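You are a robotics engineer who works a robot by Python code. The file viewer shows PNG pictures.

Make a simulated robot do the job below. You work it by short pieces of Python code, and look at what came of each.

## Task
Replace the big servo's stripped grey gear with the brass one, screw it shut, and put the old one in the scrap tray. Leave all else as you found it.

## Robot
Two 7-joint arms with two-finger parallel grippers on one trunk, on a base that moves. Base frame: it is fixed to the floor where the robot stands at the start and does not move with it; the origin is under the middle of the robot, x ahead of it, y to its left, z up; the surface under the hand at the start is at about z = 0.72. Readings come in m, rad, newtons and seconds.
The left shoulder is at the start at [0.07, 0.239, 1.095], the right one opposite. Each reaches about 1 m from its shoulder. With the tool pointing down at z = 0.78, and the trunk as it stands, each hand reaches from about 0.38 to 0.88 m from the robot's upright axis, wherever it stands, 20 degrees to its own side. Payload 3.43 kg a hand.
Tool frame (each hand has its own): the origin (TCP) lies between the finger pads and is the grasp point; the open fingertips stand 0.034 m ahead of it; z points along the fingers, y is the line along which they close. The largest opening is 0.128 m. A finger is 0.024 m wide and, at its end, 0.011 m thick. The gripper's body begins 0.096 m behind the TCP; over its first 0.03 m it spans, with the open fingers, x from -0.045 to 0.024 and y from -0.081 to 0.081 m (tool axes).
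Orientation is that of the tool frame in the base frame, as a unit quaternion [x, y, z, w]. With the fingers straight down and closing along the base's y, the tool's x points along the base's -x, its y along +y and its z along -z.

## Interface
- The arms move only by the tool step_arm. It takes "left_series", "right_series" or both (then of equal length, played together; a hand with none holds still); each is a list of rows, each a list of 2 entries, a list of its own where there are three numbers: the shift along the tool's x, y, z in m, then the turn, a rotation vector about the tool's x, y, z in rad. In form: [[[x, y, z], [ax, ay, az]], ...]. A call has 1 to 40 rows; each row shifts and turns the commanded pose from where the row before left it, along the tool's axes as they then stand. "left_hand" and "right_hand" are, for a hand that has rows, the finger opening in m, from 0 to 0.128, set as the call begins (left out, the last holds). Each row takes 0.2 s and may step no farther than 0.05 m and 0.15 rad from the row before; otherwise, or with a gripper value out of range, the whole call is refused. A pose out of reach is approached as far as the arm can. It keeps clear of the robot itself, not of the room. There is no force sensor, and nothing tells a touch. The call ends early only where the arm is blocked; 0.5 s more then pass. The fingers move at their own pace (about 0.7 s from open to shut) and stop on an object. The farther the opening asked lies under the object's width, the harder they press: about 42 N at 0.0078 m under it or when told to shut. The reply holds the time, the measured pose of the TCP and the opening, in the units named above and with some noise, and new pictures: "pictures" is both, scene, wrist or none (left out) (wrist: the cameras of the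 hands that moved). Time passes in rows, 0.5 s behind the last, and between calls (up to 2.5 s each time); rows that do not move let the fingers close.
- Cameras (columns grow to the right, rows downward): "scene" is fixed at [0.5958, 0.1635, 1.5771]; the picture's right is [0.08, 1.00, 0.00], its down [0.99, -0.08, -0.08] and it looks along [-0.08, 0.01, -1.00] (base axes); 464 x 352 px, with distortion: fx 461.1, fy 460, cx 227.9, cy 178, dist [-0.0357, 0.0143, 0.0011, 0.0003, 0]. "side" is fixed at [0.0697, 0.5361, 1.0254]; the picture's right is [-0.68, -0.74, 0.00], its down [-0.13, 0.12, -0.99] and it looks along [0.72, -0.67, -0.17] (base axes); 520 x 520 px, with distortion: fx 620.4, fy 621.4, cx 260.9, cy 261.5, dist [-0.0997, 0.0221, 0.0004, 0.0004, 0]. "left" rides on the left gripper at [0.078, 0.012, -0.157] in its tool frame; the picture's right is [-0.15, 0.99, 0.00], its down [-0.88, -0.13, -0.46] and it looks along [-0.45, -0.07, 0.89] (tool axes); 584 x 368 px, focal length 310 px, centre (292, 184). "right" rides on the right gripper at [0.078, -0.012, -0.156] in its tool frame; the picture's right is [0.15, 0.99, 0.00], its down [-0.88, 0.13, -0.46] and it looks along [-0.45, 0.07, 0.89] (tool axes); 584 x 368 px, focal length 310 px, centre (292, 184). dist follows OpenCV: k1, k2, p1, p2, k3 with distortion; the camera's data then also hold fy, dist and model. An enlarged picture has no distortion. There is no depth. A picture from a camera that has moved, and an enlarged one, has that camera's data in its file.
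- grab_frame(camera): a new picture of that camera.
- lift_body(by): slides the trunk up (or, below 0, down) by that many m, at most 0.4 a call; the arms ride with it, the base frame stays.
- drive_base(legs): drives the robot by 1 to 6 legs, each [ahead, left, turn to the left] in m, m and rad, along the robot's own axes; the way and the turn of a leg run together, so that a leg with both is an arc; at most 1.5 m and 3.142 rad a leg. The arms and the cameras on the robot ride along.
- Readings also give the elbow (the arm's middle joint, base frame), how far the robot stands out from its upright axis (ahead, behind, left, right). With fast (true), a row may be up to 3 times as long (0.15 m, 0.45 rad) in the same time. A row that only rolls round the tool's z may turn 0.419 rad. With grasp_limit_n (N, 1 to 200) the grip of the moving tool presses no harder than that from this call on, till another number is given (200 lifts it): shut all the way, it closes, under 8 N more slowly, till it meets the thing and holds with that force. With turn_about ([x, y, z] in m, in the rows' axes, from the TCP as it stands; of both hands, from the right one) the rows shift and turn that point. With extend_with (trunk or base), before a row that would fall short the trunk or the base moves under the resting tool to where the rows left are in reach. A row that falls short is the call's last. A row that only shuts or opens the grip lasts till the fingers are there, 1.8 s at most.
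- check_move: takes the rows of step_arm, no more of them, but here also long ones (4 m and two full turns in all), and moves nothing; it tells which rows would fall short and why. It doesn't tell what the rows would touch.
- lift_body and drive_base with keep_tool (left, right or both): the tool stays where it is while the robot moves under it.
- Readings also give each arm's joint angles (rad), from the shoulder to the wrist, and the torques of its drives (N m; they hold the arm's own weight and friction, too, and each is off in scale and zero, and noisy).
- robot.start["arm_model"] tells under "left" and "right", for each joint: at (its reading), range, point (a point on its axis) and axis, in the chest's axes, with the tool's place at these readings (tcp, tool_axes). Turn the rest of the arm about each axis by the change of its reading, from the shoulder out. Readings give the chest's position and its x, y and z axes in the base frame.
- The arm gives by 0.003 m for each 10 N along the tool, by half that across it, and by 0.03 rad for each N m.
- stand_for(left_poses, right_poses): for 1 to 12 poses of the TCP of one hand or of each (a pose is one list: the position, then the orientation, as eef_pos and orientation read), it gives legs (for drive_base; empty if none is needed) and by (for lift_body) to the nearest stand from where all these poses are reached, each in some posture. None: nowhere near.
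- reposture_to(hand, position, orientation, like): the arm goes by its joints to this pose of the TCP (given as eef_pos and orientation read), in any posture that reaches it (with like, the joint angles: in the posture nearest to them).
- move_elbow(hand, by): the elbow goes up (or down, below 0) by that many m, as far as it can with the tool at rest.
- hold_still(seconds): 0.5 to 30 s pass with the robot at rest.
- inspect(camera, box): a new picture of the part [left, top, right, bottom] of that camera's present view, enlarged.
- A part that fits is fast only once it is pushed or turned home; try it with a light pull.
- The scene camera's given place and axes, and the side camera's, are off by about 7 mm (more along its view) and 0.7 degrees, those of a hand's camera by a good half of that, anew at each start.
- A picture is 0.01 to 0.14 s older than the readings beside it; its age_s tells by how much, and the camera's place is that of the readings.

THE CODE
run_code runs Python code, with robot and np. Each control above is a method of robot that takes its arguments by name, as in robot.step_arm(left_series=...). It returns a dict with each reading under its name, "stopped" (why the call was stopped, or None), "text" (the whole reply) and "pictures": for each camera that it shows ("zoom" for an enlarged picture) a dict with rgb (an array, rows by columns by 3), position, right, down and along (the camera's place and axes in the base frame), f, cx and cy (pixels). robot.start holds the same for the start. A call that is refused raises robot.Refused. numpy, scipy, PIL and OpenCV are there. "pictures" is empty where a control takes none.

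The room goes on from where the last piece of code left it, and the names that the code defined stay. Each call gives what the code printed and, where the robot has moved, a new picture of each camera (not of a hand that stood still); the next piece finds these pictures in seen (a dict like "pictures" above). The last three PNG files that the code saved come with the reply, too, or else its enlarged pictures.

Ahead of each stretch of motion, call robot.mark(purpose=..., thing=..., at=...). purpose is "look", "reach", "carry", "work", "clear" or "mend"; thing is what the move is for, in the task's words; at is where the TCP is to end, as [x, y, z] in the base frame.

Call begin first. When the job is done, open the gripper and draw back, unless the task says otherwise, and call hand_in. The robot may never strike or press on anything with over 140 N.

Request:
begin()

```text
The code runs in /workdir/runs/start0.
time: 0.0
left_eef_pos: [0.449, 0.2689, 1.0095]
left_orientation: [-0.001, 1.0, 0.0, -0.001]
left_width: 0.1281
left_joint angles: [1.536, 0.906, -1.023, 2.227, -1.255, 1.99, -1.759]
left_joint torques: [18.49, 1.38, 7.65, 0.11, 0.03, 0.19, -0.46]
left_elbow: [0.3594, 0.5581, 1.1013]
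right_eef_pos: [0.6561, -0.1193, 0.9436]
right_orientation: [0.0, 1.0, 0.001, -0.001]
right_width: 0.128
right_joint angles: [1.541, 0.436, -1.285, 1.532, -1.613, 1.841, -2.056]
right_joint torques: [17.37, -0.66, 16.04, 0.75, -0.23, 0.26, -0.63]
right_elbow: [0.4697, -0.3939, 1.0922]
trunk travel left (down, up): [-0.575, 0.365]
robot x, y, heading: [-0.0013, -0.0001, 0.002]
stands out: [0.709, 0.299, 0.641, 0.472]
chest position: [0.0043, 0.0011, 1.0951]
chest axes: [[1.0, 0.0, -0.0043], [0.0, 1.0, -0.0007], [0.0043, 0.0007, 1.0]]
at 0 s; pictures: scene, right, left, side
```

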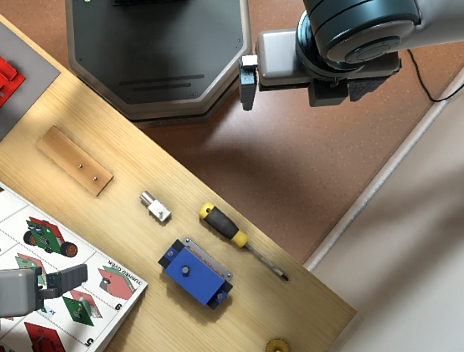

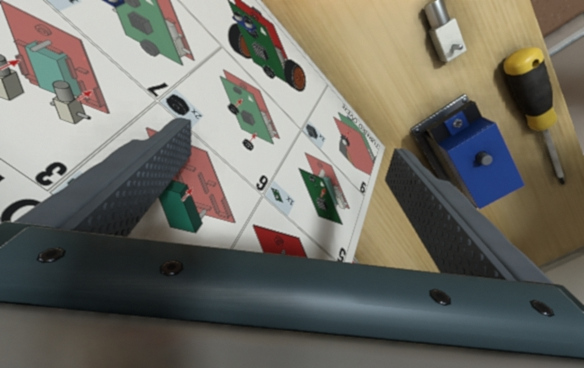

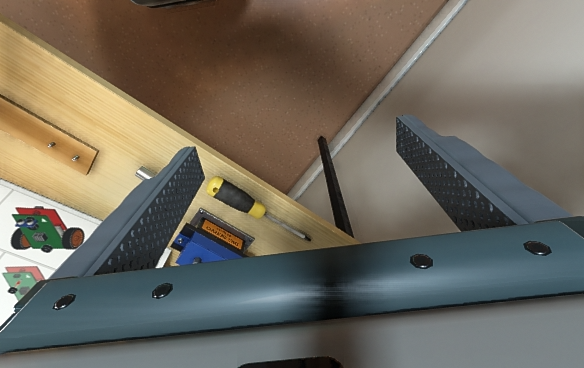

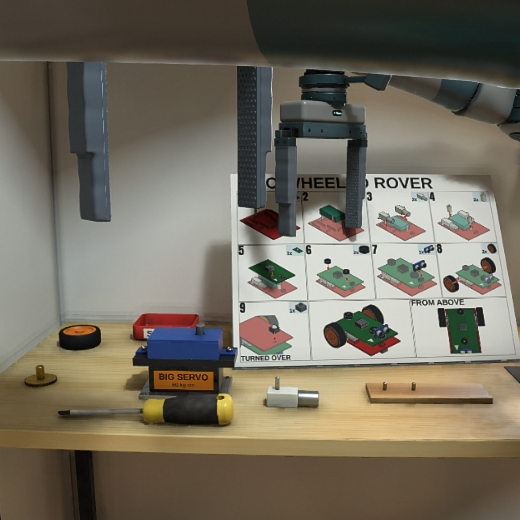

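```python
print(robot.start.keys())
for k,v in robot.start['pictures'].items():
    print(k,{a:b for a,b in v.items() if a!='rgb'})
print(robot.start['arm_model'])
r=robot.inspect(camera='scene',box=[140,215,260,325])
r2=robot.inspect(camera='side',box=[110,290,260,440])
r3=robot.inspect(camera='side',box=[10,300,160,440])
print(r['text'])
```

```text
dict_keys(['stopped', 'text', 'time', 'left_eef_pos', 'left_orientation', 'left_width', 'left_joint angles', 'left_joint torques', 'left_elbow', 'right_eef_pos', 'right_orientation', 'right_width', 'right_joint angles', 'right_joint torques', 'right_elbow', 'trunk travel left (down, up)', 'robot x, y, heading', 'stands out', 'chest position', 'chest axes', 'pictures', 'arm_model'])
scene {'position': array([0.5958, 0.1635, 1.5771]), 'right': array([0.0822, 0.9966, 0.    ]), 'down': array([ 0.9937, -0.082 , -0.0759]), 'along': array([-0.0756,  0.0062, -0.9971]), 'f': 461.1, 'cx': 227.9, 'cy': 178.0, 'fy': 460.0, 'dist': array([-0.0357,  0.0143,  0.0011,  0.0003,  0.    ]), 'model': 'radial', 'age_s': 0.1}
right {'position': array([ 0.5795, -0.132 ,  1.0984]), 'right': array([-1.476e-01,  9.890e-01,  7.000e-04]), 'down': array([0.8808, 0.1311, 0.4551]), 'along': array([ 0.45  ,  0.0678, -0.8904]), 'f': 310.5, 'cx': 292.0, 'cy': 184.0, 'age_s': 0.034}
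left {'position': array([0.3709, 0.2809, 1.1662]), 'right': array([1.455e-01, 9.894e-01, 2.000e-04]), 'down': array([ 0.8811, -0.1296,  0.4548]), 'along': array([ 0.45  , -0.066 , -0.8906]), 'f': 310.5, 'cx': 292.0, 'cy': 184.0, 'age_s': 0.042}
side {'position': array([0.0697, 0.5361, 1.0254]), 'right': array([-0.6774, -0.7356,  0.    ]), 'down': array([-0.1259,  0.116 , -0.9852]), 'along': array([ 0.7247, -0.6674, -0.1712]), 'f': 620.4, 'cx': 260.9, 'cy': 261.5, 'fy': 621.4, 'dist': array([-0.0997,  0.0221,  0.0004,  0.0004,  0.    ]), 'model': 'radial', 'age_s': 0.106}
{'left': {'at': [1.53624, 0.90617, -1.02241, 2.22704, -1.25472, 1.99002, -1.75842], 'range': [[-1.15192, 2.96706], [-0.40143, 2.56563], [-2.56563, 2.56563], [0.03491, 2.51327], [-2.86234, 2.86234], [-2.00713, 2.00713], [-3.00197, 3.00197]], 'point': [[0.0653, 0.1625, 0.0008], [0.0653, 0.2386, 0.0008], [0.1445, 0.3398, -0.0015], [0.3518, 0.5587, 0.0094], [0.3996, 0.4719, 0.0628], [0.4381, 0.2664, 0.1561], [0.4385, 0.2665, 0.1011]], 'axis': [[0.0, -1.0, -0.0007], [0.0302, -0.0007, 0.9995], [-0.6164, -0.7872, 0.0181], [0.3844, -0.3209, -0.8656], [-0.1683, 0.8976, -0.4075], [0.9822, 0.1876, 0.0075], [-0.0074, -0.001, 1.0]], 'slides': [False, False, False, False, False, False, False], 'tcp': [0.4399, 0.2667, -0.0799], 'tool_axes': [[-1.0, -0.0011, -0.0074], [-0.0011, 1.0, 0.001], [0.0074, 0.001, -1.0]]}, 'right': {'at': [1.54095, 0.43686, -1.28491, 1.53257, -1.61268, 1.84132, -2.056], 'range': [[-1.15192, 2.96706], [-0.40143, 2.56563], [-2.56563, 2.56563], [0.03491, 2.51327], [-2.86234, 2.86234], [-2.00713, 2.00713], [-3.00197, 3.00197]], 'point': [[0.0653, -0.1641, 0.0005], [0.0653, -0.2402, 0.0005], [0.1817, -0.2946, -0.0025], [0.4668, -0.3931, -0.0007], [0.544, -0.3162, 0.0274], [0.6464, -0.1212, 0.0895],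 [0.6469, -0.1211, 0.0345]], 'axis': [[0.0, -1.0, -0.0007], [-0.0255, 0.0007, -0.9997], [0.9058, -0.4231, -0.0234], [-0.0949, -0.2563, 0.9619], [0.4474, 0.8522, 0.2712], [-0.8846, 0.4664, -0.0064], [0.0076, 0.0007, -1.0]], 'slides': [False, False, False, False, False, False, False], 'tcp': [0.6482, -0.121, -0.1465], 'tool_axes': [[-1.0, 0.0, -0.0076], [0.0, 1.0, 0.0007], [0.0076, 0.0007, -1.0]]}}
3.20 times; it has an f, cx and cy of its own
at 0 s; pictures: 002_zoom.png, 003_zoom.png, 004_zoom.png
```

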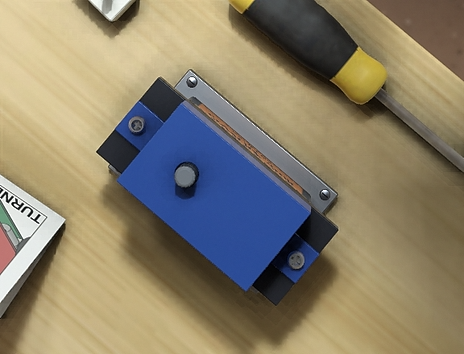

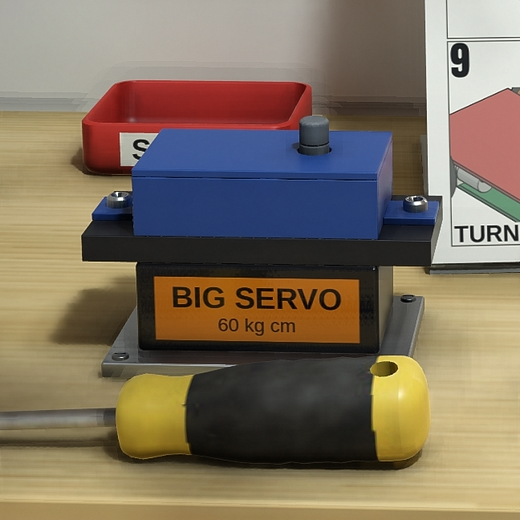

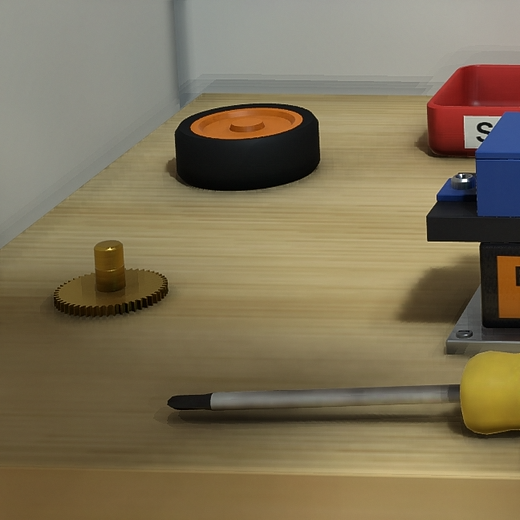

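```python
import cv2, os, json
from PIL import Image
from scipy.spatial.transform import Rotation as Rot
np.set_printoptions(precision=4,suppress=True)
Z={}
def zoom(name,cam,box,save=True):
    r=robot.inspect(camera=cam,box=box)
    p=r['pictures']['zoom']; Z[name]=p
    if save: Image.fromarray(p['rgb']).save(name+'.png')
    return p
def ray(p,u,v):
    fy=p.get('fy',p['f'])
    if 'dist' in p and p['dist'] is not None:
        K=np.array([[p['f'],0,p['cx']],[0,fy,p['cy']],[0,0,1.]])
        x,y=cv2.undistortPoints(np.array([[[u,v]]],float),K,np.array(p['dist']))[0,0]
    else:
        x=(u-p['cx'])/p['f']; y=(v-p['cy'])/fy
    d=x*np.array(p['right'])+y*np.array(p['down'])+np.array(p['along'])
    return np.array(p['position']),d/np.linalg.norm(d)
def onz(p,u,v,z):
    o,d=ray(p,u,v); return o+d*(z-o[2])/d[2]
def proj(p,X):
    q=np.array(X)-np.array(p['position'])
    x=q@p['right']/(q@p['along']); y=q@p['down']/(q@p['along'])
    if 'dist' in p and p['dist'] is not None:
        k1,k2,p1,p2,k3=p['dist']; r2=x*x+y*y; s=1+k1*r2+k2*r2*r2
        x,y=x*s+2*p1*x*y+p2*(r2+2*x*x), y*s+p1*(r2+2*y*y)+2*p2*x*y
    return np.array([p['cx']+p['f']*x,p['cy']+p.get('fy',p['f'])*y])
def tri(obs):
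    A=np.zeros((3,3));b=np.zeros(3);L=[]
    for p,u,v in obs:
        o,d=ray(p,u,v);M=np.eye(3)-np.outer(d,d);A+=M;b+=M@o;L.append((M,o))
    X=np.linalg.solve(A,b)
    return X,[float(np.linalg.norm(M@(X-o))) for M,o in L]
p=zoom('a','scene',[156,235,236,313]);print({a:b for a,b in p.items() if a!='rgb'},p['rgb'].shape)
p=zoom('b','side',[128,315,238,410]);print({a:b for a,b in p.items() if a!='rgb'},p['rgb'].shape)
p=zoom('c','right',[400,80,540,215]);print({a:b for a,b in p.items() if a!='rgb'},p['rgb'].shape)
```

```text
{'position': array([0.5958, 0.1635, 1.5771]), 'right': array([0.0822, 0.9966, 0.    ]), 'down': array([ 0.9937, -0.082 , -0.0759]), 'along': array([-0.0756,  0.0062, -0.9971]), 'f': 2082.0, 'cx': 376.3, 'cy': -258.3, 'age_s': 0.1} (354, 464, 3)
{'position': array([0.0697, 0.5361, 1.0254]), 'right': array([-0.6774, -0.7356,  0.    ]), 'down': array([-0.1259,  0.116 , -0.9852]), 'along': array([ 0.7247, -0.6674, -0.1712]), 'f': 2896.0, 'cx': 626.9, 'cy': -214.4, 'age_s': 0.106} (520, 520, 3)
{'position': array([ 0.5795, -0.132 ,  1.0984]), 'right': array([-0.1476,  0.989 ,  0.0007]), 'down': array([0.8808, 0.1311, 0.4551]), 'along': array([ 0.45  ,  0.0678, -0.8904]), 'f': 846.4, 'cx': -193.2, 'cy': 283.5, 'age_s': 0.034} (368, 584, 3)
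at 0 s; pictures: a.png, b.png, c.png
```

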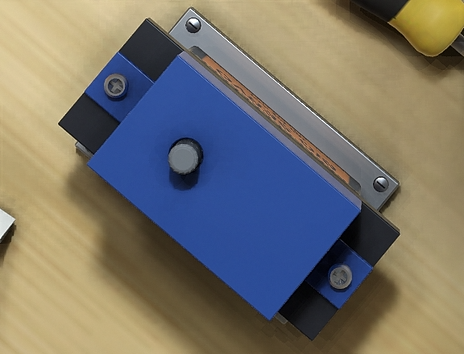

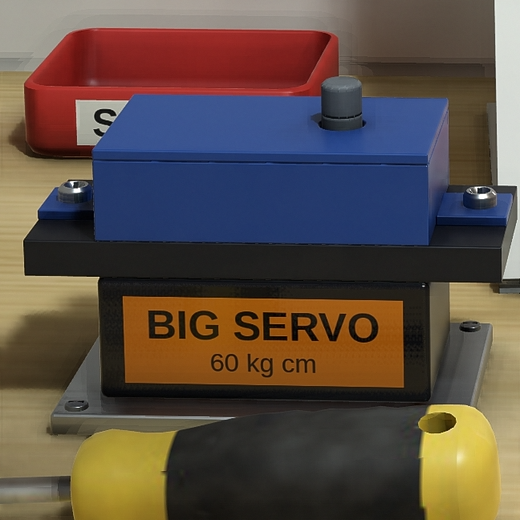

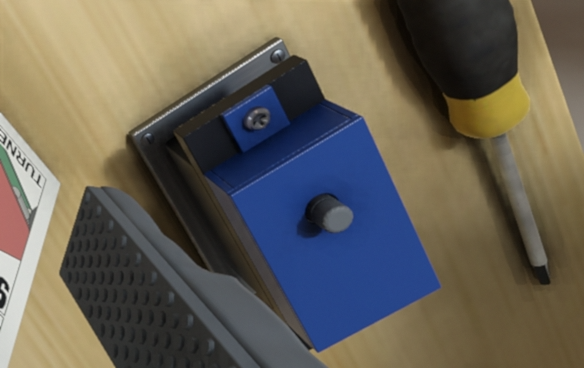

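```python
A,B,C=Z['a'],Z['b'],Z['c']
pts={'shaft':[(A,183,158),(B,342,79),(C,338,218)],
'screwA':[(A,115,86),(B,481,191),(C,256,119)],
'screwB':[(A,340,277),(B,74,185)],
'c1':[(A,179,54),(B,429,155),(C,361,117)],
'c2':[(A,361,209),(B,93,153),(C,439,287)],
'c3':[(A,270,320),(B,133,96),(C,318,351)],
'c4':[(A,88,165),(B,448,98),(C,231,195)],
'base1':[(A,192,23),(B,471,326)],
'base2':[(A,381,184),(B,77,405)],
}
for k,o in pts.items():
    print(k,*tri(o), tri(o[:2])[0])
zoom('d','scene',[190,195,300,290]);zoom('e','side',[45,365,245,445]);zoom('f','left',[170,160,330,280])
```

```text
shaft [0.6767 0.0827 0.8112] [0.007135958138867061, 0.0031749675598638236, 0.007411276071104557] [0.6807 0.083  0.8134]
screwA [0.6513 0.0557 0.7805] [0.007162041855413289, 0.0027353872780588226, 0.0069504001667068695] [0.6551 0.0561 0.7821]
screwB [0.7332 0.1352 0.7829] [0.0036877885014389698, 0.0036877885014387633] [0.7332 0.1352 0.7829]
c1 [0.6406 0.0825 0.7988] [0.00683095892289, 0.002801330727542414, 0.006304596873030384] [0.644  0.0829 0.8004]
c2 [0.7026 0.1454 0.798 ] [0.006667365213748138, 0.003156568145693843, 0.0067210546303577545] [0.7063 0.1455 0.8001]
c3 [0.7391 0.1093 0.7985] [0.007108009867301133, 0.00334642319359987, 0.0074202524757679186] [0.7434 0.109  0.8007]
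c4 [0.6773 0.0464 0.7993] [0.007524412642998622, 0.0029930910504218145, 0.007079510600422287] [0.6814 0.0463 0.8007]
base1 [0.6333 0.0821 0.756 ] [0.007043640892788867, 0.007043640892789016] [0.6333 0.0821 0.756 ]
base2 [0.7069 0.1528 0.7321] [0.0038211741823312335, 0.0038211741823311993] [0.7069 0.1528 0.7321]
at 0 s; pictures: d.png, e.png, f.png
```

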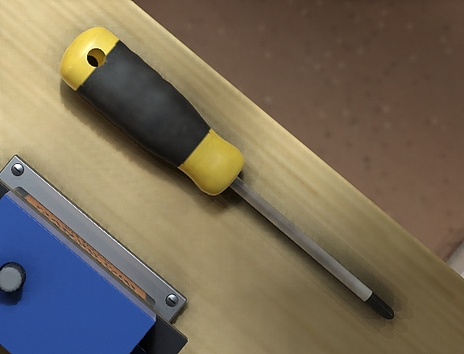

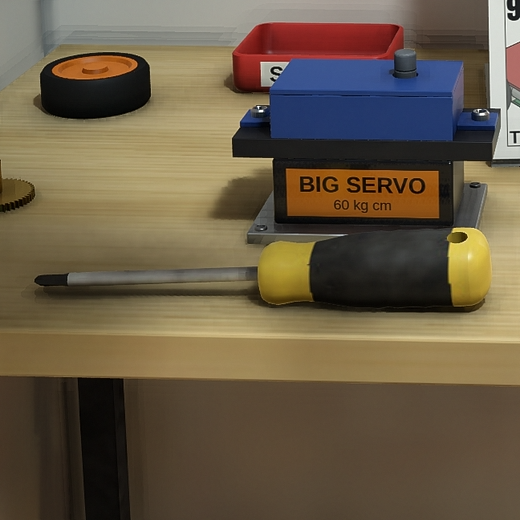

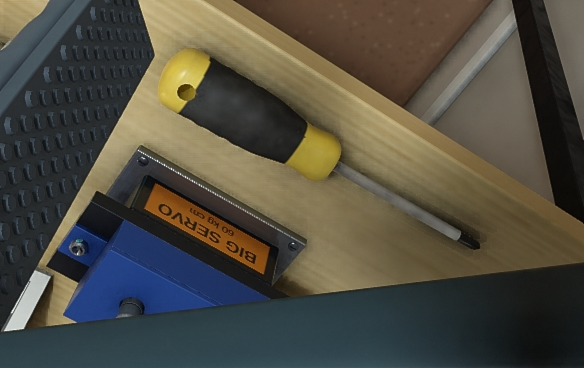

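```python
def up(name,img,k=2,crop=None,grid=0,marks=None):
    im=img if isinstance(img,np.ndarray) else img['rgb']
    x0=y0=0
    if crop is not None:
        x0,y0,x1,y1=[int(c) for c in crop]; im=im[y0:y1,x0:x1]
    im=cv2.resize(im,None,fx=k,fy=k,interpolation=cv2.INTER_CUBIC).copy()
    if grid:
        h,w=im.shape[:2]
        for gx in range((x0//grid+1)*grid,x0+int(w/k),grid):
            X=int((gx-x0+.5)*k); cv2.line(im,(X,0),(X,8),(255,0,0),1); cv2.putText(im,str(gx),(X-12,20),0,0.38,(255,0,0),1)
            for gy in range((y0//grid+1)*grid,y0+int(h/k),grid):
                Y=int((gy-y0+.5)*k); cv2.circle(im,(X,Y),1,(255,0,0),-1)
        for gy in range((y0//grid+1)*grid,y0+int(h/k),grid):
            Y=int((gy-y0+.5)*k); cv2.line(im,(0,Y),(8,Y),(255,0,0),1); cv2.putText(im,str(gy),(10,Y+4),0,0.38,(255,0,0),1)
    if marks is not None:
        for m in marks:
            X=int(round((m[0]-x0+.5)*k-.5));Y=int(round((m[1]-y0+.5)*k-.5)); cv2.drawMarker(im,(X,Y),(0,255,0),cv2.MARKER_CROSS,9,1)
    if name: Image.fromarray(im).save(name+'.png')
    return im
rs=[robot.grab_frame(camera='scene') for i in range(4)]
print(rs[0].keys()); print(rs[0]['text'])
for r in rs: print(r.get('left_eef_pos'),r.get('left_orientation'),r['pictures']['scene']['age_s'])
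for i in range(3):
    r=robot.grab_frame(camera='left'); print(r['pictures']['left']['position'],r['pictures']['left']['along'])
p=zoom('g','scene',[160,250,180,265],False);print(p['f']); up('g',p,2,grid=50)
p=zoom('h','side',[222,346,238,362],False);print(p['f']); up('h',p,2,grid=50)
p=zoom('i','scene',[250,325,310,352],False);print(p['f']); up('i',p,2,grid=50)
```

```text
dict_keys(['stopped', 'text', 'taken', 'pictures'])
taken
None None 0.1
None None 0.1
None None 0.1
None None 0.1
[0.3709 0.2809 1.1662] [ 0.45   -0.066  -0.8906]
[0.3709 0.2809 1.1662] [ 0.45   -0.066  -0.8906]
[0.3709 0.2809 1.1662] [ 0.45   -0.066  -0.8906]
7078.6
9524.6
3549.1
at 0 s; pictures: g.png, h.png, i.png
```

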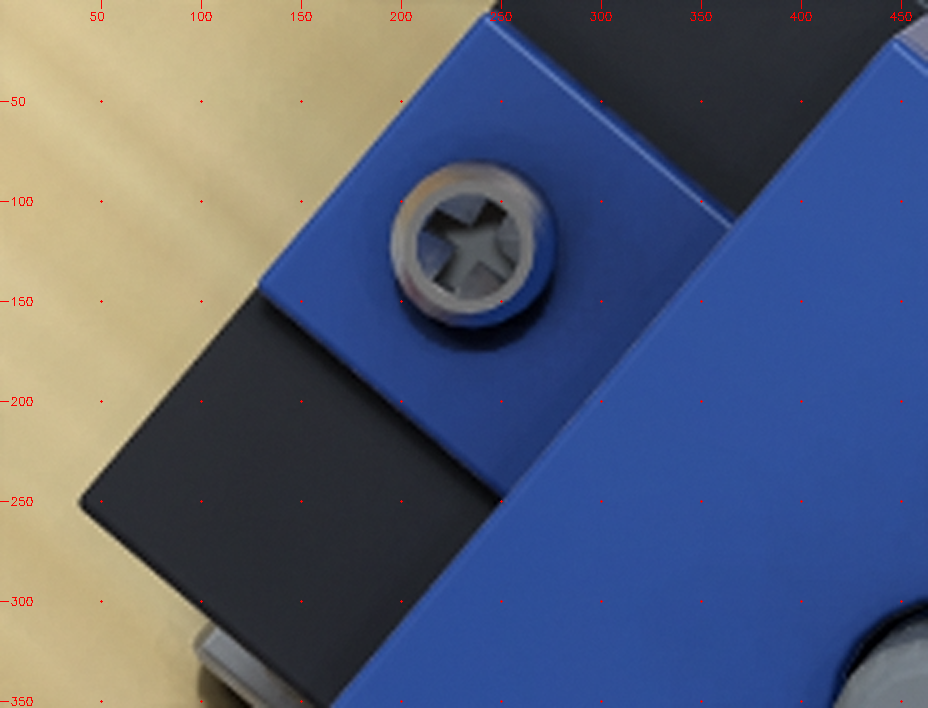

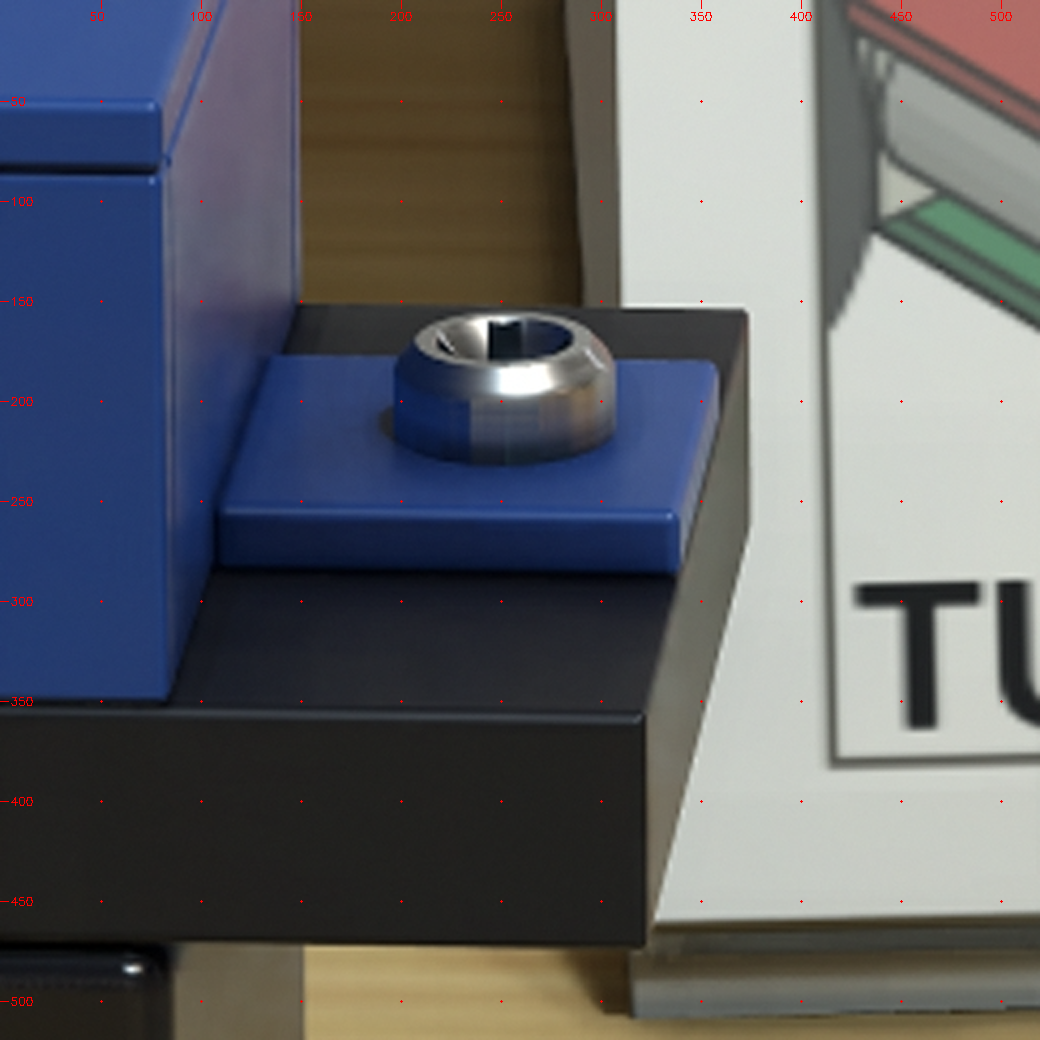

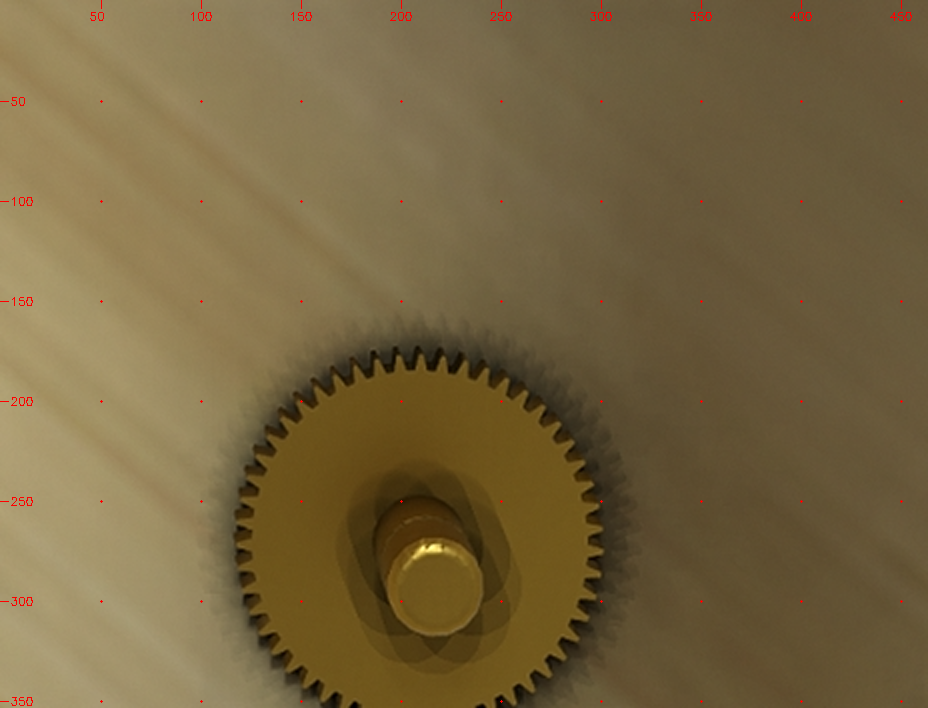

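```python
def mont(name,ims,cols=2):
    h=max(i.shape[0] for i in ims);w=max(i.shape[1] for i in ims)
    rows=(len(ims)+cols-1)//cols
    M=np.full((rows*(h+4),cols*(w+4),3),255,np.uint8)
    for n,i in enumerate(ims):
        r,c=divmod(n,cols);M[r*(h+4):r*(h+4)+i.shape[0],c*(w+4):c*(w+4)+i.shape[1]]=i
    Image.fromarray(M).save(name+'.png')
def gam(im,g=0.6):
    return (255*(im/255.)**g).astype(np.uint8)
S0=robot.start
def pose(r,h):
    return np.array(r[h+'_eef_pos']),Rot.from_quat(r[h+'_orientation']).as_matrix()
def tipc(r,h,w=None):
    P,R=pose(r,h); w=r[h+'_width'] if w is None else w
    return {(sx,sy):P+R@np.array([sx*0.012,sy*w/2,0.034]) for sx in(-1,1) for sy in (-1,1)}
ims=[]
for nm,cam,box,h in [('sL1','side',[65,180,125,240],'left'),('sL2','side',[225,165,285,225],'left'),('sR1','side',[262,200,312,250],'right'),('sR2','side',[330,205,380,255],'right')]:
    p=zoom(nm,cam,box,False); ms=[proj(p,X) for X in tipc(S0,h).values()]
    print(nm,np.round(ms,1).tolist())
    ims.append(up(None,gam(p['rgb']),1,grid=50,marks=ms))
mont('m1',ims)
ims=[]
for nm,cam,box,h in [('lL1','left',[160,130,230,190],'left'),('lL2','left',[370,105,440,165],'left'),('rR1','right',[150,105,220,165],'right'),('rR2','right',[360,135,430,195],'right')]:
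    p=zoom(nm,cam,box,False); ms=[proj(p,X) for X in tipc(S0,h).values()]
    print(nm,np.round(ms,1).tolist())
    ims.append(up(None,gam(p['rgb']),1,grid=50,marks=ms))
mont('m2',ims)
ims=[]
for nm,cam,box,h in [('cL1','scene',[220,50,290,120],'left'),('cL2','scene',[335,50,415,120],'left'),('cR1','scene',[25,250,105,310],'right'),('cX','scene',[60,150,180,230],'right')]:
    p=zoom(nm,cam,box,False); ms=[proj(p,X) for X in tipc(S0,h).values()]
    print(nm,np.round(ms,1).tolist())
    ims.append(up(None,gam(p['rgb']),1,grid=50,marks=ms))
mont('m3',ims)
```

```text
sL1 [[1452.1, 305.6], [258.4, 409.1], [1616.2, 323.2], [406.2, 434.7]]
sL2 [[87.2, 432.5], [-1136.3, 538.5], [255.4, 450.5], [-984.8, 564.8]]
sR1 [[842.8, 331.2], [213.9, 411.0], [973.3, 346.2], [344.7, 429.3]]
sR2 [[135.2, 280.7], [-489.5, 360.1], [264.9, 295.7], [-359.6, 378.2]]
lL1 [[337.7, 353.8], [1481.2, 199.8], [275.6, 158.4], [1479.7, -12.6]]
lL2 [[-950.3, 507.1], [193.2, 353.1], [-1012.4, 311.7], [191.7, 140.7]]
rR1 [[353.9, 347.4], [1508.9, 503.9], [355.4, 132.2], [1572.3, 306.1]]
rR2 [[-934.1, 163.4], [220.9, 319.9], [-932.6, -51.8], [284.3, 122.1]]
cL1 [[210.0, 298.9], [692.8, 258.7], [202.1, 209.9], [683.4, 169.9]]
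cL2 [[-392.2, 300.2], [87.6, 260.2], [-400.2, 211.7], [78.3, 171.9]]
cR1 [[-189.8, 193.4], [320.6, 151.0], [-194.0, 96.8], [315.0, 54.5]]
cX [[-265.8, 537.0], [78.0, 508.4], [-268.6, 471.9], [74.2, 443.4]]
at 0 s; pictures: m1.png, m2.png, m3.png
```

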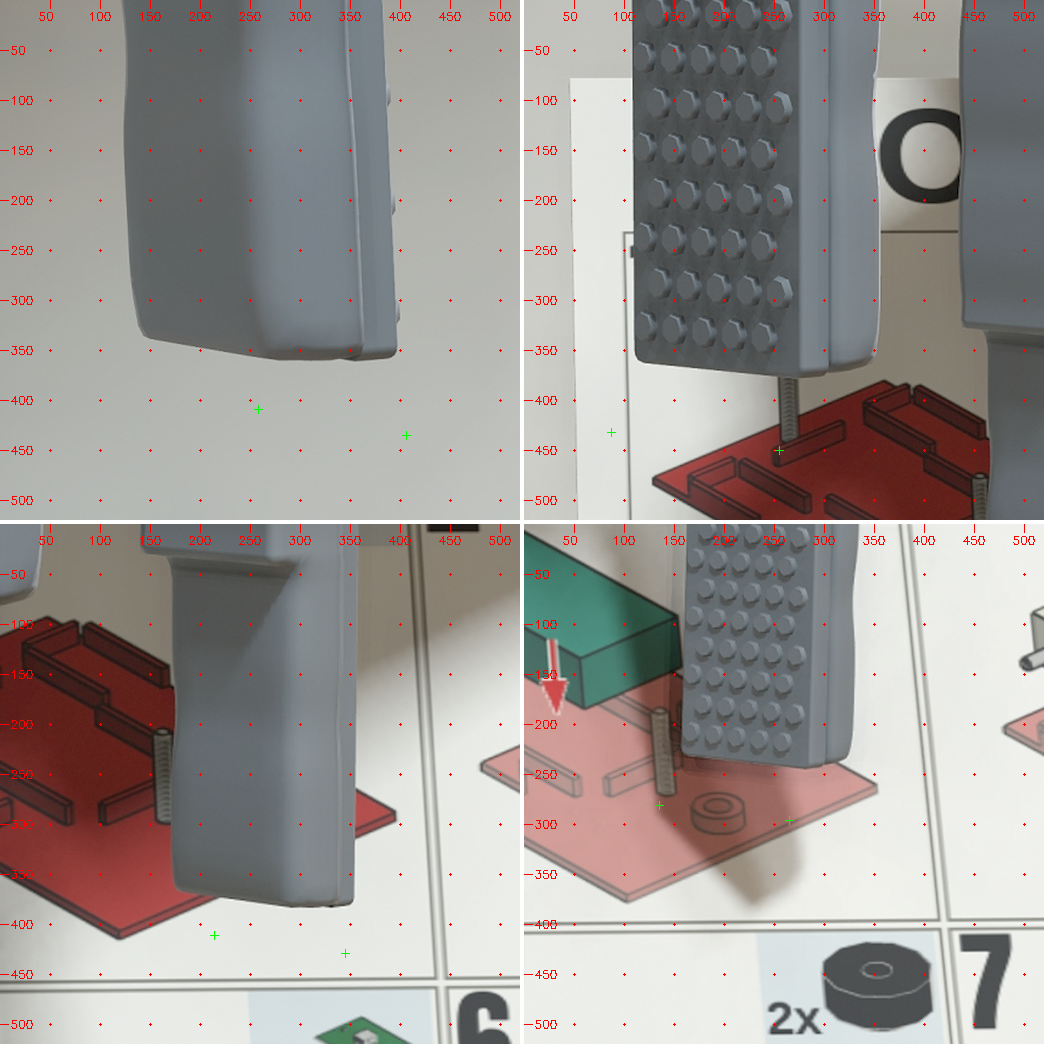

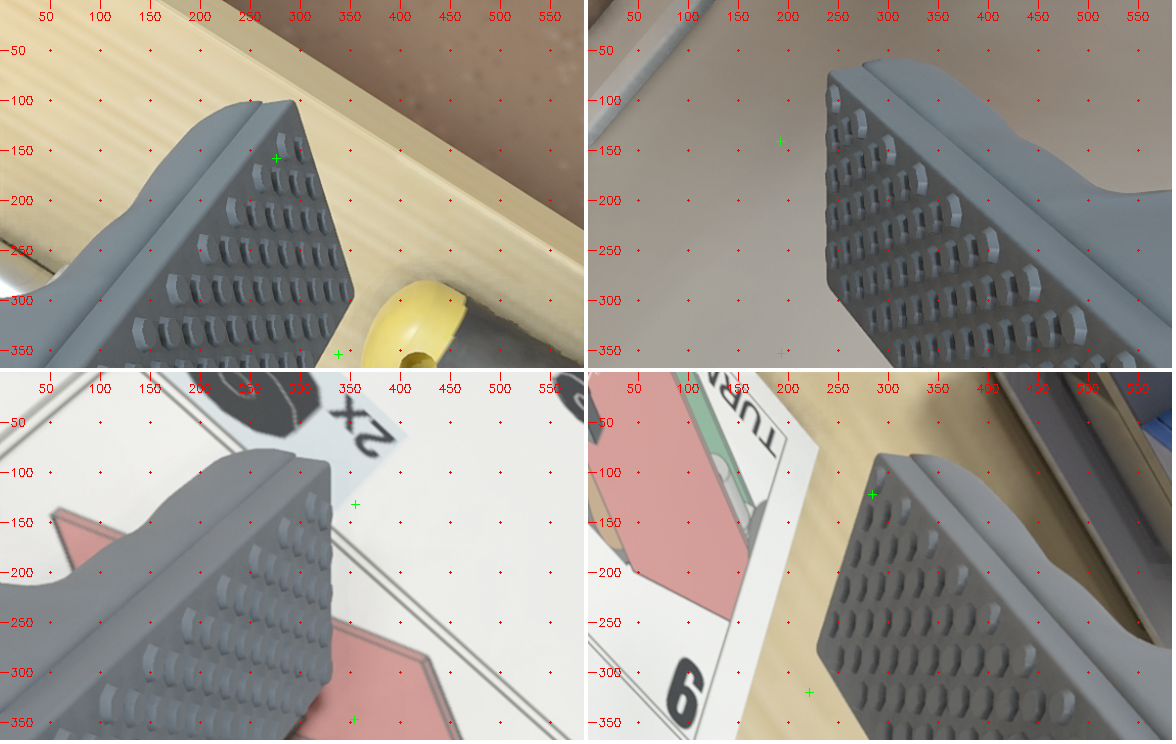

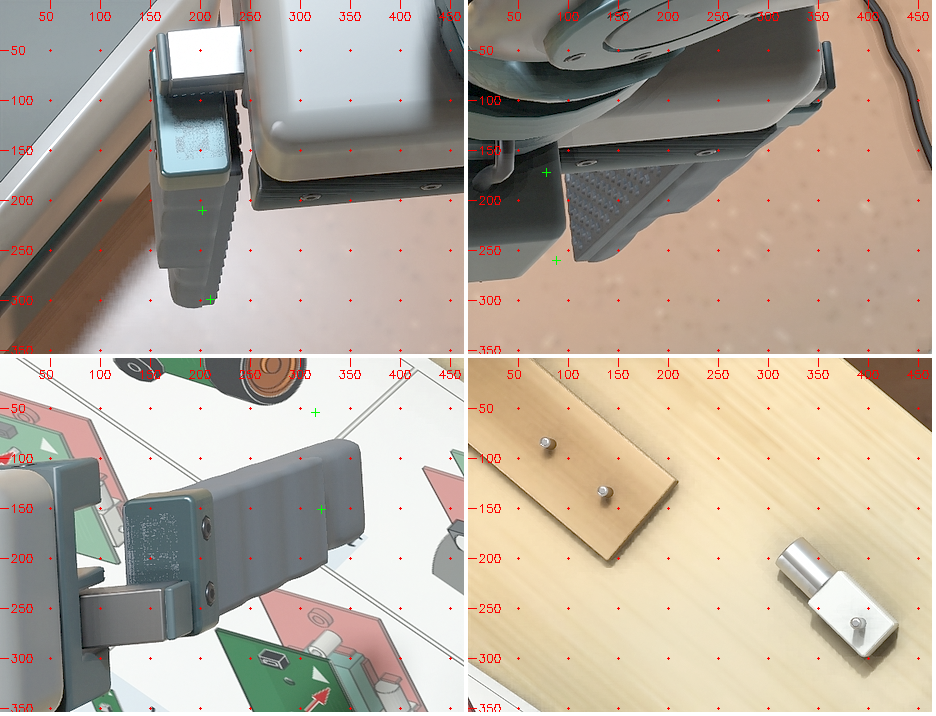

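```python
ims=[]
for nm,cam,box in [('w1','side',[360,365,440,410]),('w2','side',[255,365,325,412]),('w3','left',[30,125,110,185]),('w4','right',[405,0,485,65])]:
    p=zoom(nm,cam,box,False); ims.append(up(None,gam(p['rgb'],.8),1,grid=50))
mont('m1',ims)
ims=[]
for nm,cam,box in [('w5','left',[180,205,260,262]),('w6','right',[405,90,530,210]),('w7','left',[240,195,320,250]),('w8','right',[520,110,584,190])]:
    p=zoom(nm,cam,box,False); ims.append(up(None,gam(p['rgb'],.8),1,grid=50))
mont('m2',ims)
ims=[]
for nm,cam,box in [('w9','side',[50,390,100,435]),('w10','side',[15,350,70,400]),('w11','scene',[255,250,300,290]),('w12','side',[125,300,210,350])]:
    p=zoom(nm,cam,box,False); ims.append(up(None,gam(p['rgb'],.8),1,grid=50))
mont('m3',ims)
```

```text
at 0 s; pictures: m1.png, m2.png, m3.png
```

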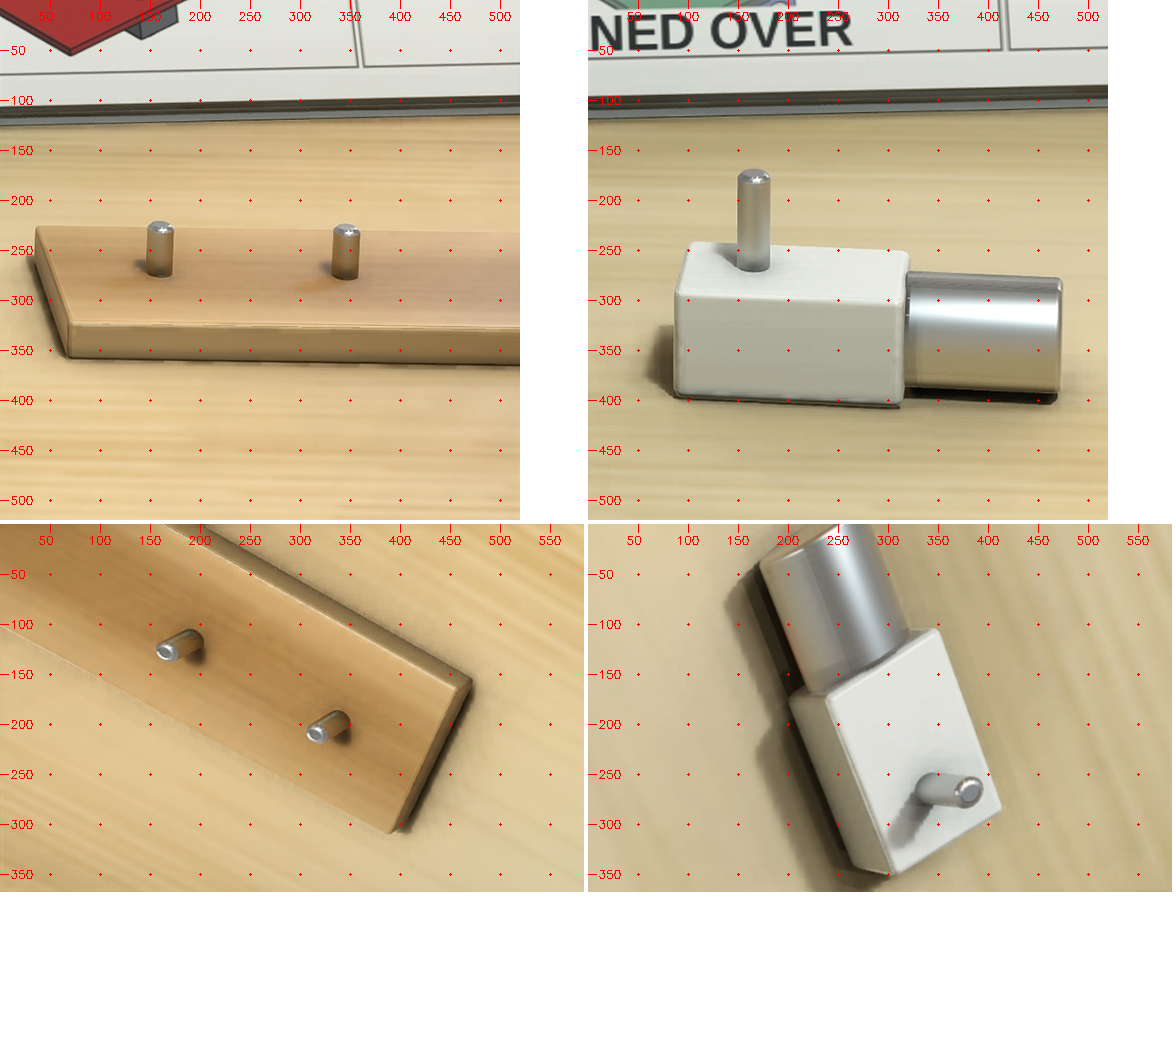

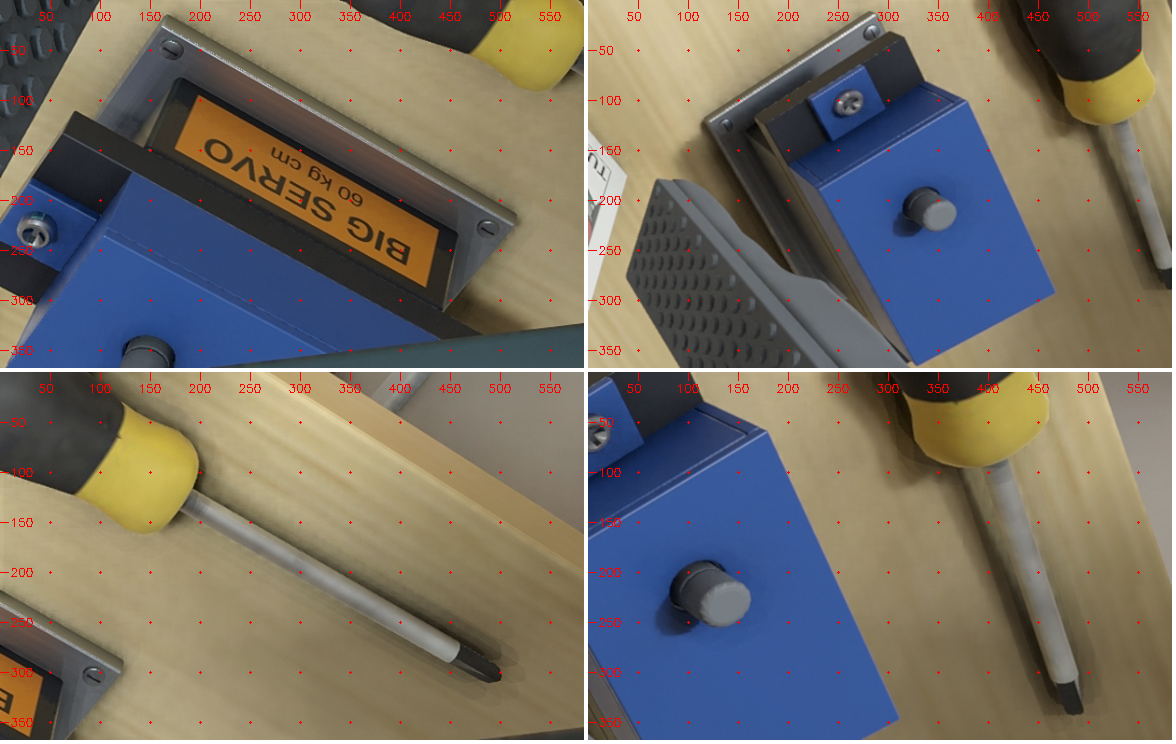

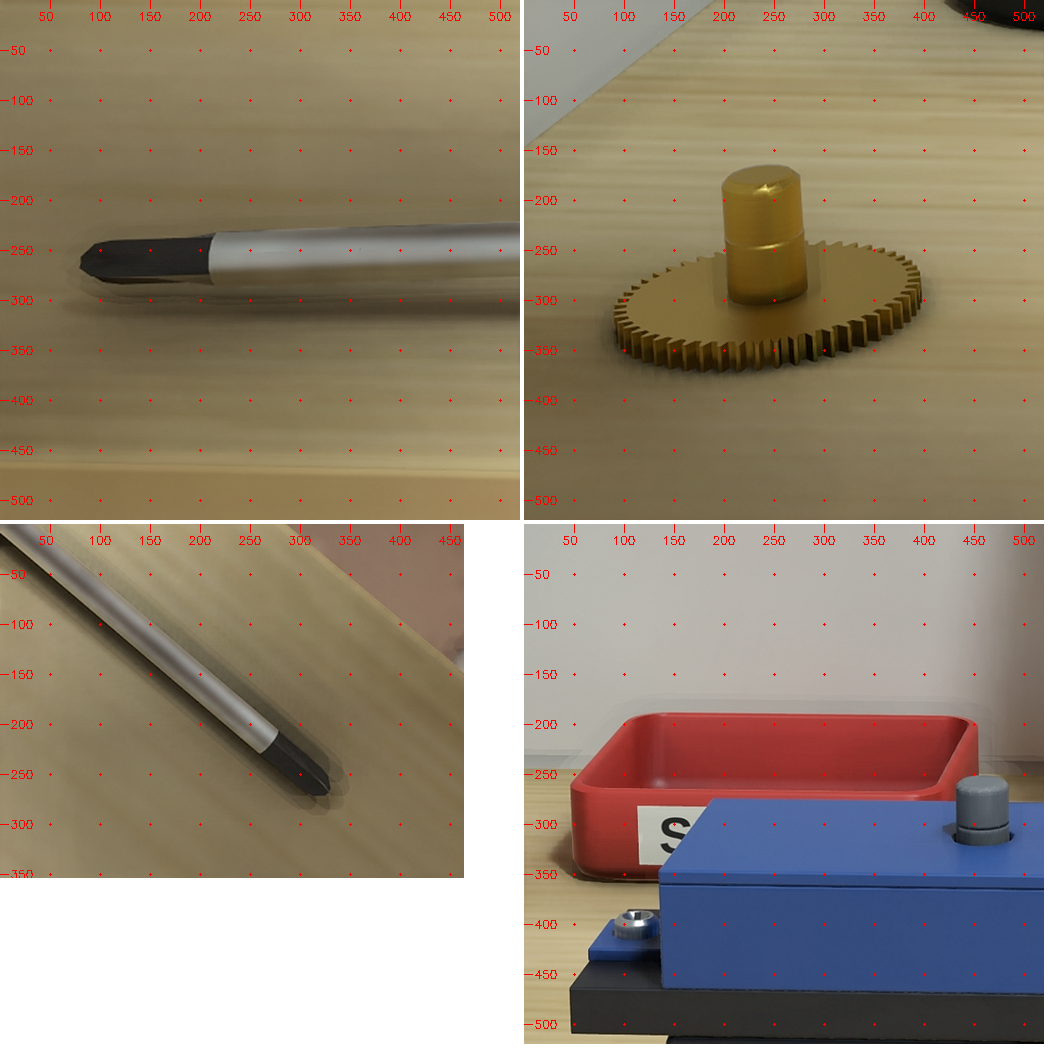

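```python
from scipy.optimize import least_squares
CAMS=['scene','side','left','right']
OBS=[]   # (cam, pic, stateid, pointname, u,v, sigma_px)
STATES={0:S0}
def add(cam,pn,name,u,v,s=1.5,st=0):
    p={k:v_ for k,v_ in Z[pn].items() if k!='rgb'}
    OBS.append((cam,p,st,name,u,v,s))
# finger corners: name=('F',hand,sx,sy)
for cam,pn,h,sx,sy,u,v in [('left','lL1','left',1,-1,294,100),('left','lL1','left',-1,-1,354,293),('left','lL2','left',1,1,241,72),('left','lL2','left',-1,1,239,286),
 ('right','rR1','right',1,-1,330,89),('right','rR1','right',-1,-1,331,307),('right','rR2','right',1,1,289,82),('right','rR2','right',-1,1,228,278),
 ('side','sL1','left',1,1,397,358),('side','sL2','left',-1,-1,112,361),('side','sL2','left',1,-1,277,376),('side','sR1','right',1,1,354,380),('side','sR2','right',-1,-1,158,229),('side','sR2','right',1,-1,286,243),
 ('scene','cL1','left',-1,-1,214,306),('scene','cL2','left',-1,1,107,261)]:
    add(cam,pn,('F',h,sx,sy),u,v,3.0)
W={'shaft':[('scene','a',183,158),('side','b',342,80),('right','w6',351,215)],
'screwA':[('scene','g',236,123),('side','h',251,169),('right','w6',264,104),('left','w5',34,233)],
'screwB':[('scene','a',340,277),('side','w12',112,393)],
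'c1':[('scene','a',179,54),('side','h',79,50),('right','w6',380,102),('left','w5',105,236)],
'c2':[('scene','a',361,209),('side','b',93,153),('right','w6',467,292)],
'c3':[('scene','a',270,320),('side','b',133,96),('right','w6',328,365)],
'c4':[('scene','a',88,165),('side','b',448,98),('right','w6',232,186)],
'base1':[('scene','a',192,23),('left','w5',171,49),('right','w6',285,32)],
'base2':[('scene','a',381,184),('side','b',77,404),('left','w5',487,229)],
'base4':[('side','b',471,325),('right','w6',140,126)],
'fl1':[('scene','a',148,18),('side','h',322,357),('left','w5',65,135),('right','w6',316,41)],
'fl4':[('scene','g',40,250),('side','h',373,156),('right','w6',180,123)],
'pin1':[('scene','cX',135,133),('side','w1',160,226),('left','w3',316,210)],
'pin2':[('scene','cX',77,84),('side','w1',347,229),('left','w3',165,127)],
'mot':[('scene','cX',388,264),('side','w2',166,174),('right','w4',381,269)],
'dtip':[('scene','w11',327,269),('side','w9',80,263),('left','w7',500,307),('right','w8',488,342)],
'dblk':[('scene','w11',269,219),('side','w9',213,258),('left','w7',456,280),('right','w8',479,308)],
'brass':[('scene','i',217,294),('side','w10',237,176)],
}
for k,L in W.items():
    for cam,pn,u,v in L: add(cam,pn,k,u,v,2.5 if k in('dtip','dblk') else 1.5)
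CAL={c:np.zeros(6) for c in CAMS}; PTS={}; FG=np.array([0.0115,0.0008,0.034]); DP={}
def corr(p,cam,cal=None,dp=None,st=None):
    cal=CAL[cam] if cal is None else cal
    Rm=np.array([p['right'],p['down'],p['along']]).T
    U,_,Vt=np.linalg.svd(Rm);Rm=U@Vt
    o=np.array(p['position'])+Rm@cal[:3]; Rm=Rm@Rot.from_rotvec(cal[3:]).as_matrix()
    if dp is not None:
        P=np.array(st[cam+'_eef_pos']); dR=Rot.from_rotvec(dp[3:]).as_matrix()
        o=P+dp[:3]+dR@(o-P); Rm=dR@Rm
    q=dict(p); q.update(position=o,right=Rm[:,0],down=Rm[:,1],along=Rm[:,2]); return q
SP,SR=0.0004,0.0015
def ba(verbose=True):
    global FG
    names=sorted({o[3] for o in OBS if isinstance(o[3],str)})
    for n in names:
        if n not in PTS: PTS[n]=tri([(corr(o[1],o[0]),o[4],o[5]) for o in OBS if o[3]==n])[0]
    keys=sorted({(o[2],o[0]) for o in OBS if o[0] in('left','right')}|{(o[2],o[3][1]) for o in OBS if not isinstance(o[3],str)})
    x0=np.concatenate([CAL[c] for c in CAMS]+[FG]+[PTS[n] for n in names]+[DP.get(k,np.zeros(6)) for k in keys])
    def unpack(x):
        cal={c:x[6*i:6*i+6] for i,c in enumerate(CAMS)}; fg=x[24:27]
        pts={n:x[27+3*i:30+3*i] for i,n in enumerate(names)}; b=27+3*len(names)
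        return cal,fg,pts,{k:x[b+6*i:b+6*i+6] for i,k in enumerate(keys)}
    def res(x):
        cal,fg,pts,dp=unpack(x); out=[]
        for cam,p,st,n,u,v,s in OBS:
            q=corr(p,cam,cal[cam],dp.get((st,cam)),STATES[st])
            if isinstance(n,str): X=pts[n]
            else:
                _,h,sx,sy=n;P,R=pose(STATES[st],h);d=dp[(st,h)]
                X=P+d[:3]+Rot.from_rotvec(d[3:]).as_matrix()@R@np.array([sx*fg[0],sy*(STATES[st][h+'_width']/2+fg[1]),fg[2]])
            out.append((proj(q,X)-[u,v])/s)
        for c in CAMS:
            k=1 if c in('scene','side') else .55
            out.append(cal[c]/(k*np.array([.005,.005,.008,.009,.009,.009])))
        out.append((fg-[0.012,0.0005,0.034])/[.0007,.0008,.0005])
        for k in keys: out.append(dp[k]/([SP]*3+[SR]*3))
        return np.concatenate(out)
    s=least_squares(res,x0,x_scale=0.001,loss='soft_l1',f_scale=2.)
    cal,FG,pts,dp=unpack(s.x);CAL.update(cal);PTS.update(pts);DP.update(dp)
    r=res(s.x)[:2*len(OBS)].reshape(-1,2)
    cov=np.linalg.inv(s.jac.T@s.jac);sd=np.sqrt(np.diag(cov))
    if verbose:
        print('rms',np.sqrt((r**2).mean()),'FG',FG)
        for c in CAMS: print(c,CAL[c])
        for i,n in enumerate(names): print(n,PTS[n],(sd[27+3*i:30+3*i]*1000).round(1))
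        for k in keys: print(k,DP[k])
        for o,e in zip(OBS,r):
            if np.abs(e).max()>2: print('bad',o[0],o[2],o[3],e)
ba()
```

```text
rms 0.5351970141536044 FG [0.0118 0.0011 0.034 ]
scene [-0.0028 -0.0003  0.0093  0.0056  0.0007  0.0061]
side [-0.0006  0.0049  0.004  -0.0023 -0.0016  0.0015]
left [-0.003   0.0049  0.0013 -0.0085 -0.0022  0.0033]
right [ 0.0013  0.0041  0.0014 -0.001  -0.0022  0.003 ]
base1 [0.6326 0.0837 0.7277] [0.8 0.7 1.1]
base2 [0.7022 0.153  0.7278] [1.  0.8 1.1]
base4 [0.6764 0.0403 0.728 ] [0.9 0.8 1. ]
brass [0.8423 0.227  0.7433] [1.2 0.8 1.4]
c1 [0.6403 0.0838 0.7956] [0.7 0.6 0.8]
c2 [0.702  0.1458 0.795 ] [0.8 0.7 1. ]
c3 [0.7387 0.1094 0.7953] [0.8 0.7 1. ]
c4 [0.6764 0.0475 0.7956] [0.7 0.6 0.9]
dblk [0.7091 0.2484 0.7276] [1.  0.8 1.2]
dtip [0.7204 0.2591 0.7265] [1.  0.8 1.2]
fl1 [0.6272 0.0701 0.7704] [0.7 0.6 0.8]
fl4 [0.6633 0.034  0.7705] [0.7 0.6 0.8]
mot [0.5792 0.0426 0.7549] [0.7 0.7 0.8]
pin1 [ 0.5066 -0.0737  0.7376] [0.8 0.9 0.9]
pin2 [ 0.481  -0.0994  0.7375] [0.8 1.  1. ]
screwA [0.6507 0.0577 0.7775] [0.7 0.6 0.8]
screwB [0.7285 0.1354 0.7775] [0.9 0.7 1. ]
shaft [0.6764 0.0835 0.8076] [0.7 0.6 0.9]
(0, 'left') [-0.0001 -0.0001  0.0002 -0.0004 -0.0004 -0.0007]
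(0, 'right') [ 0.0001  0.0001 -0.0002 -0.0007 -0.0001  0.0001]
bad right 0 fl1 [-0.1363 -2.4325]
at 0 s; pictures: none, as the robot has not moved
```

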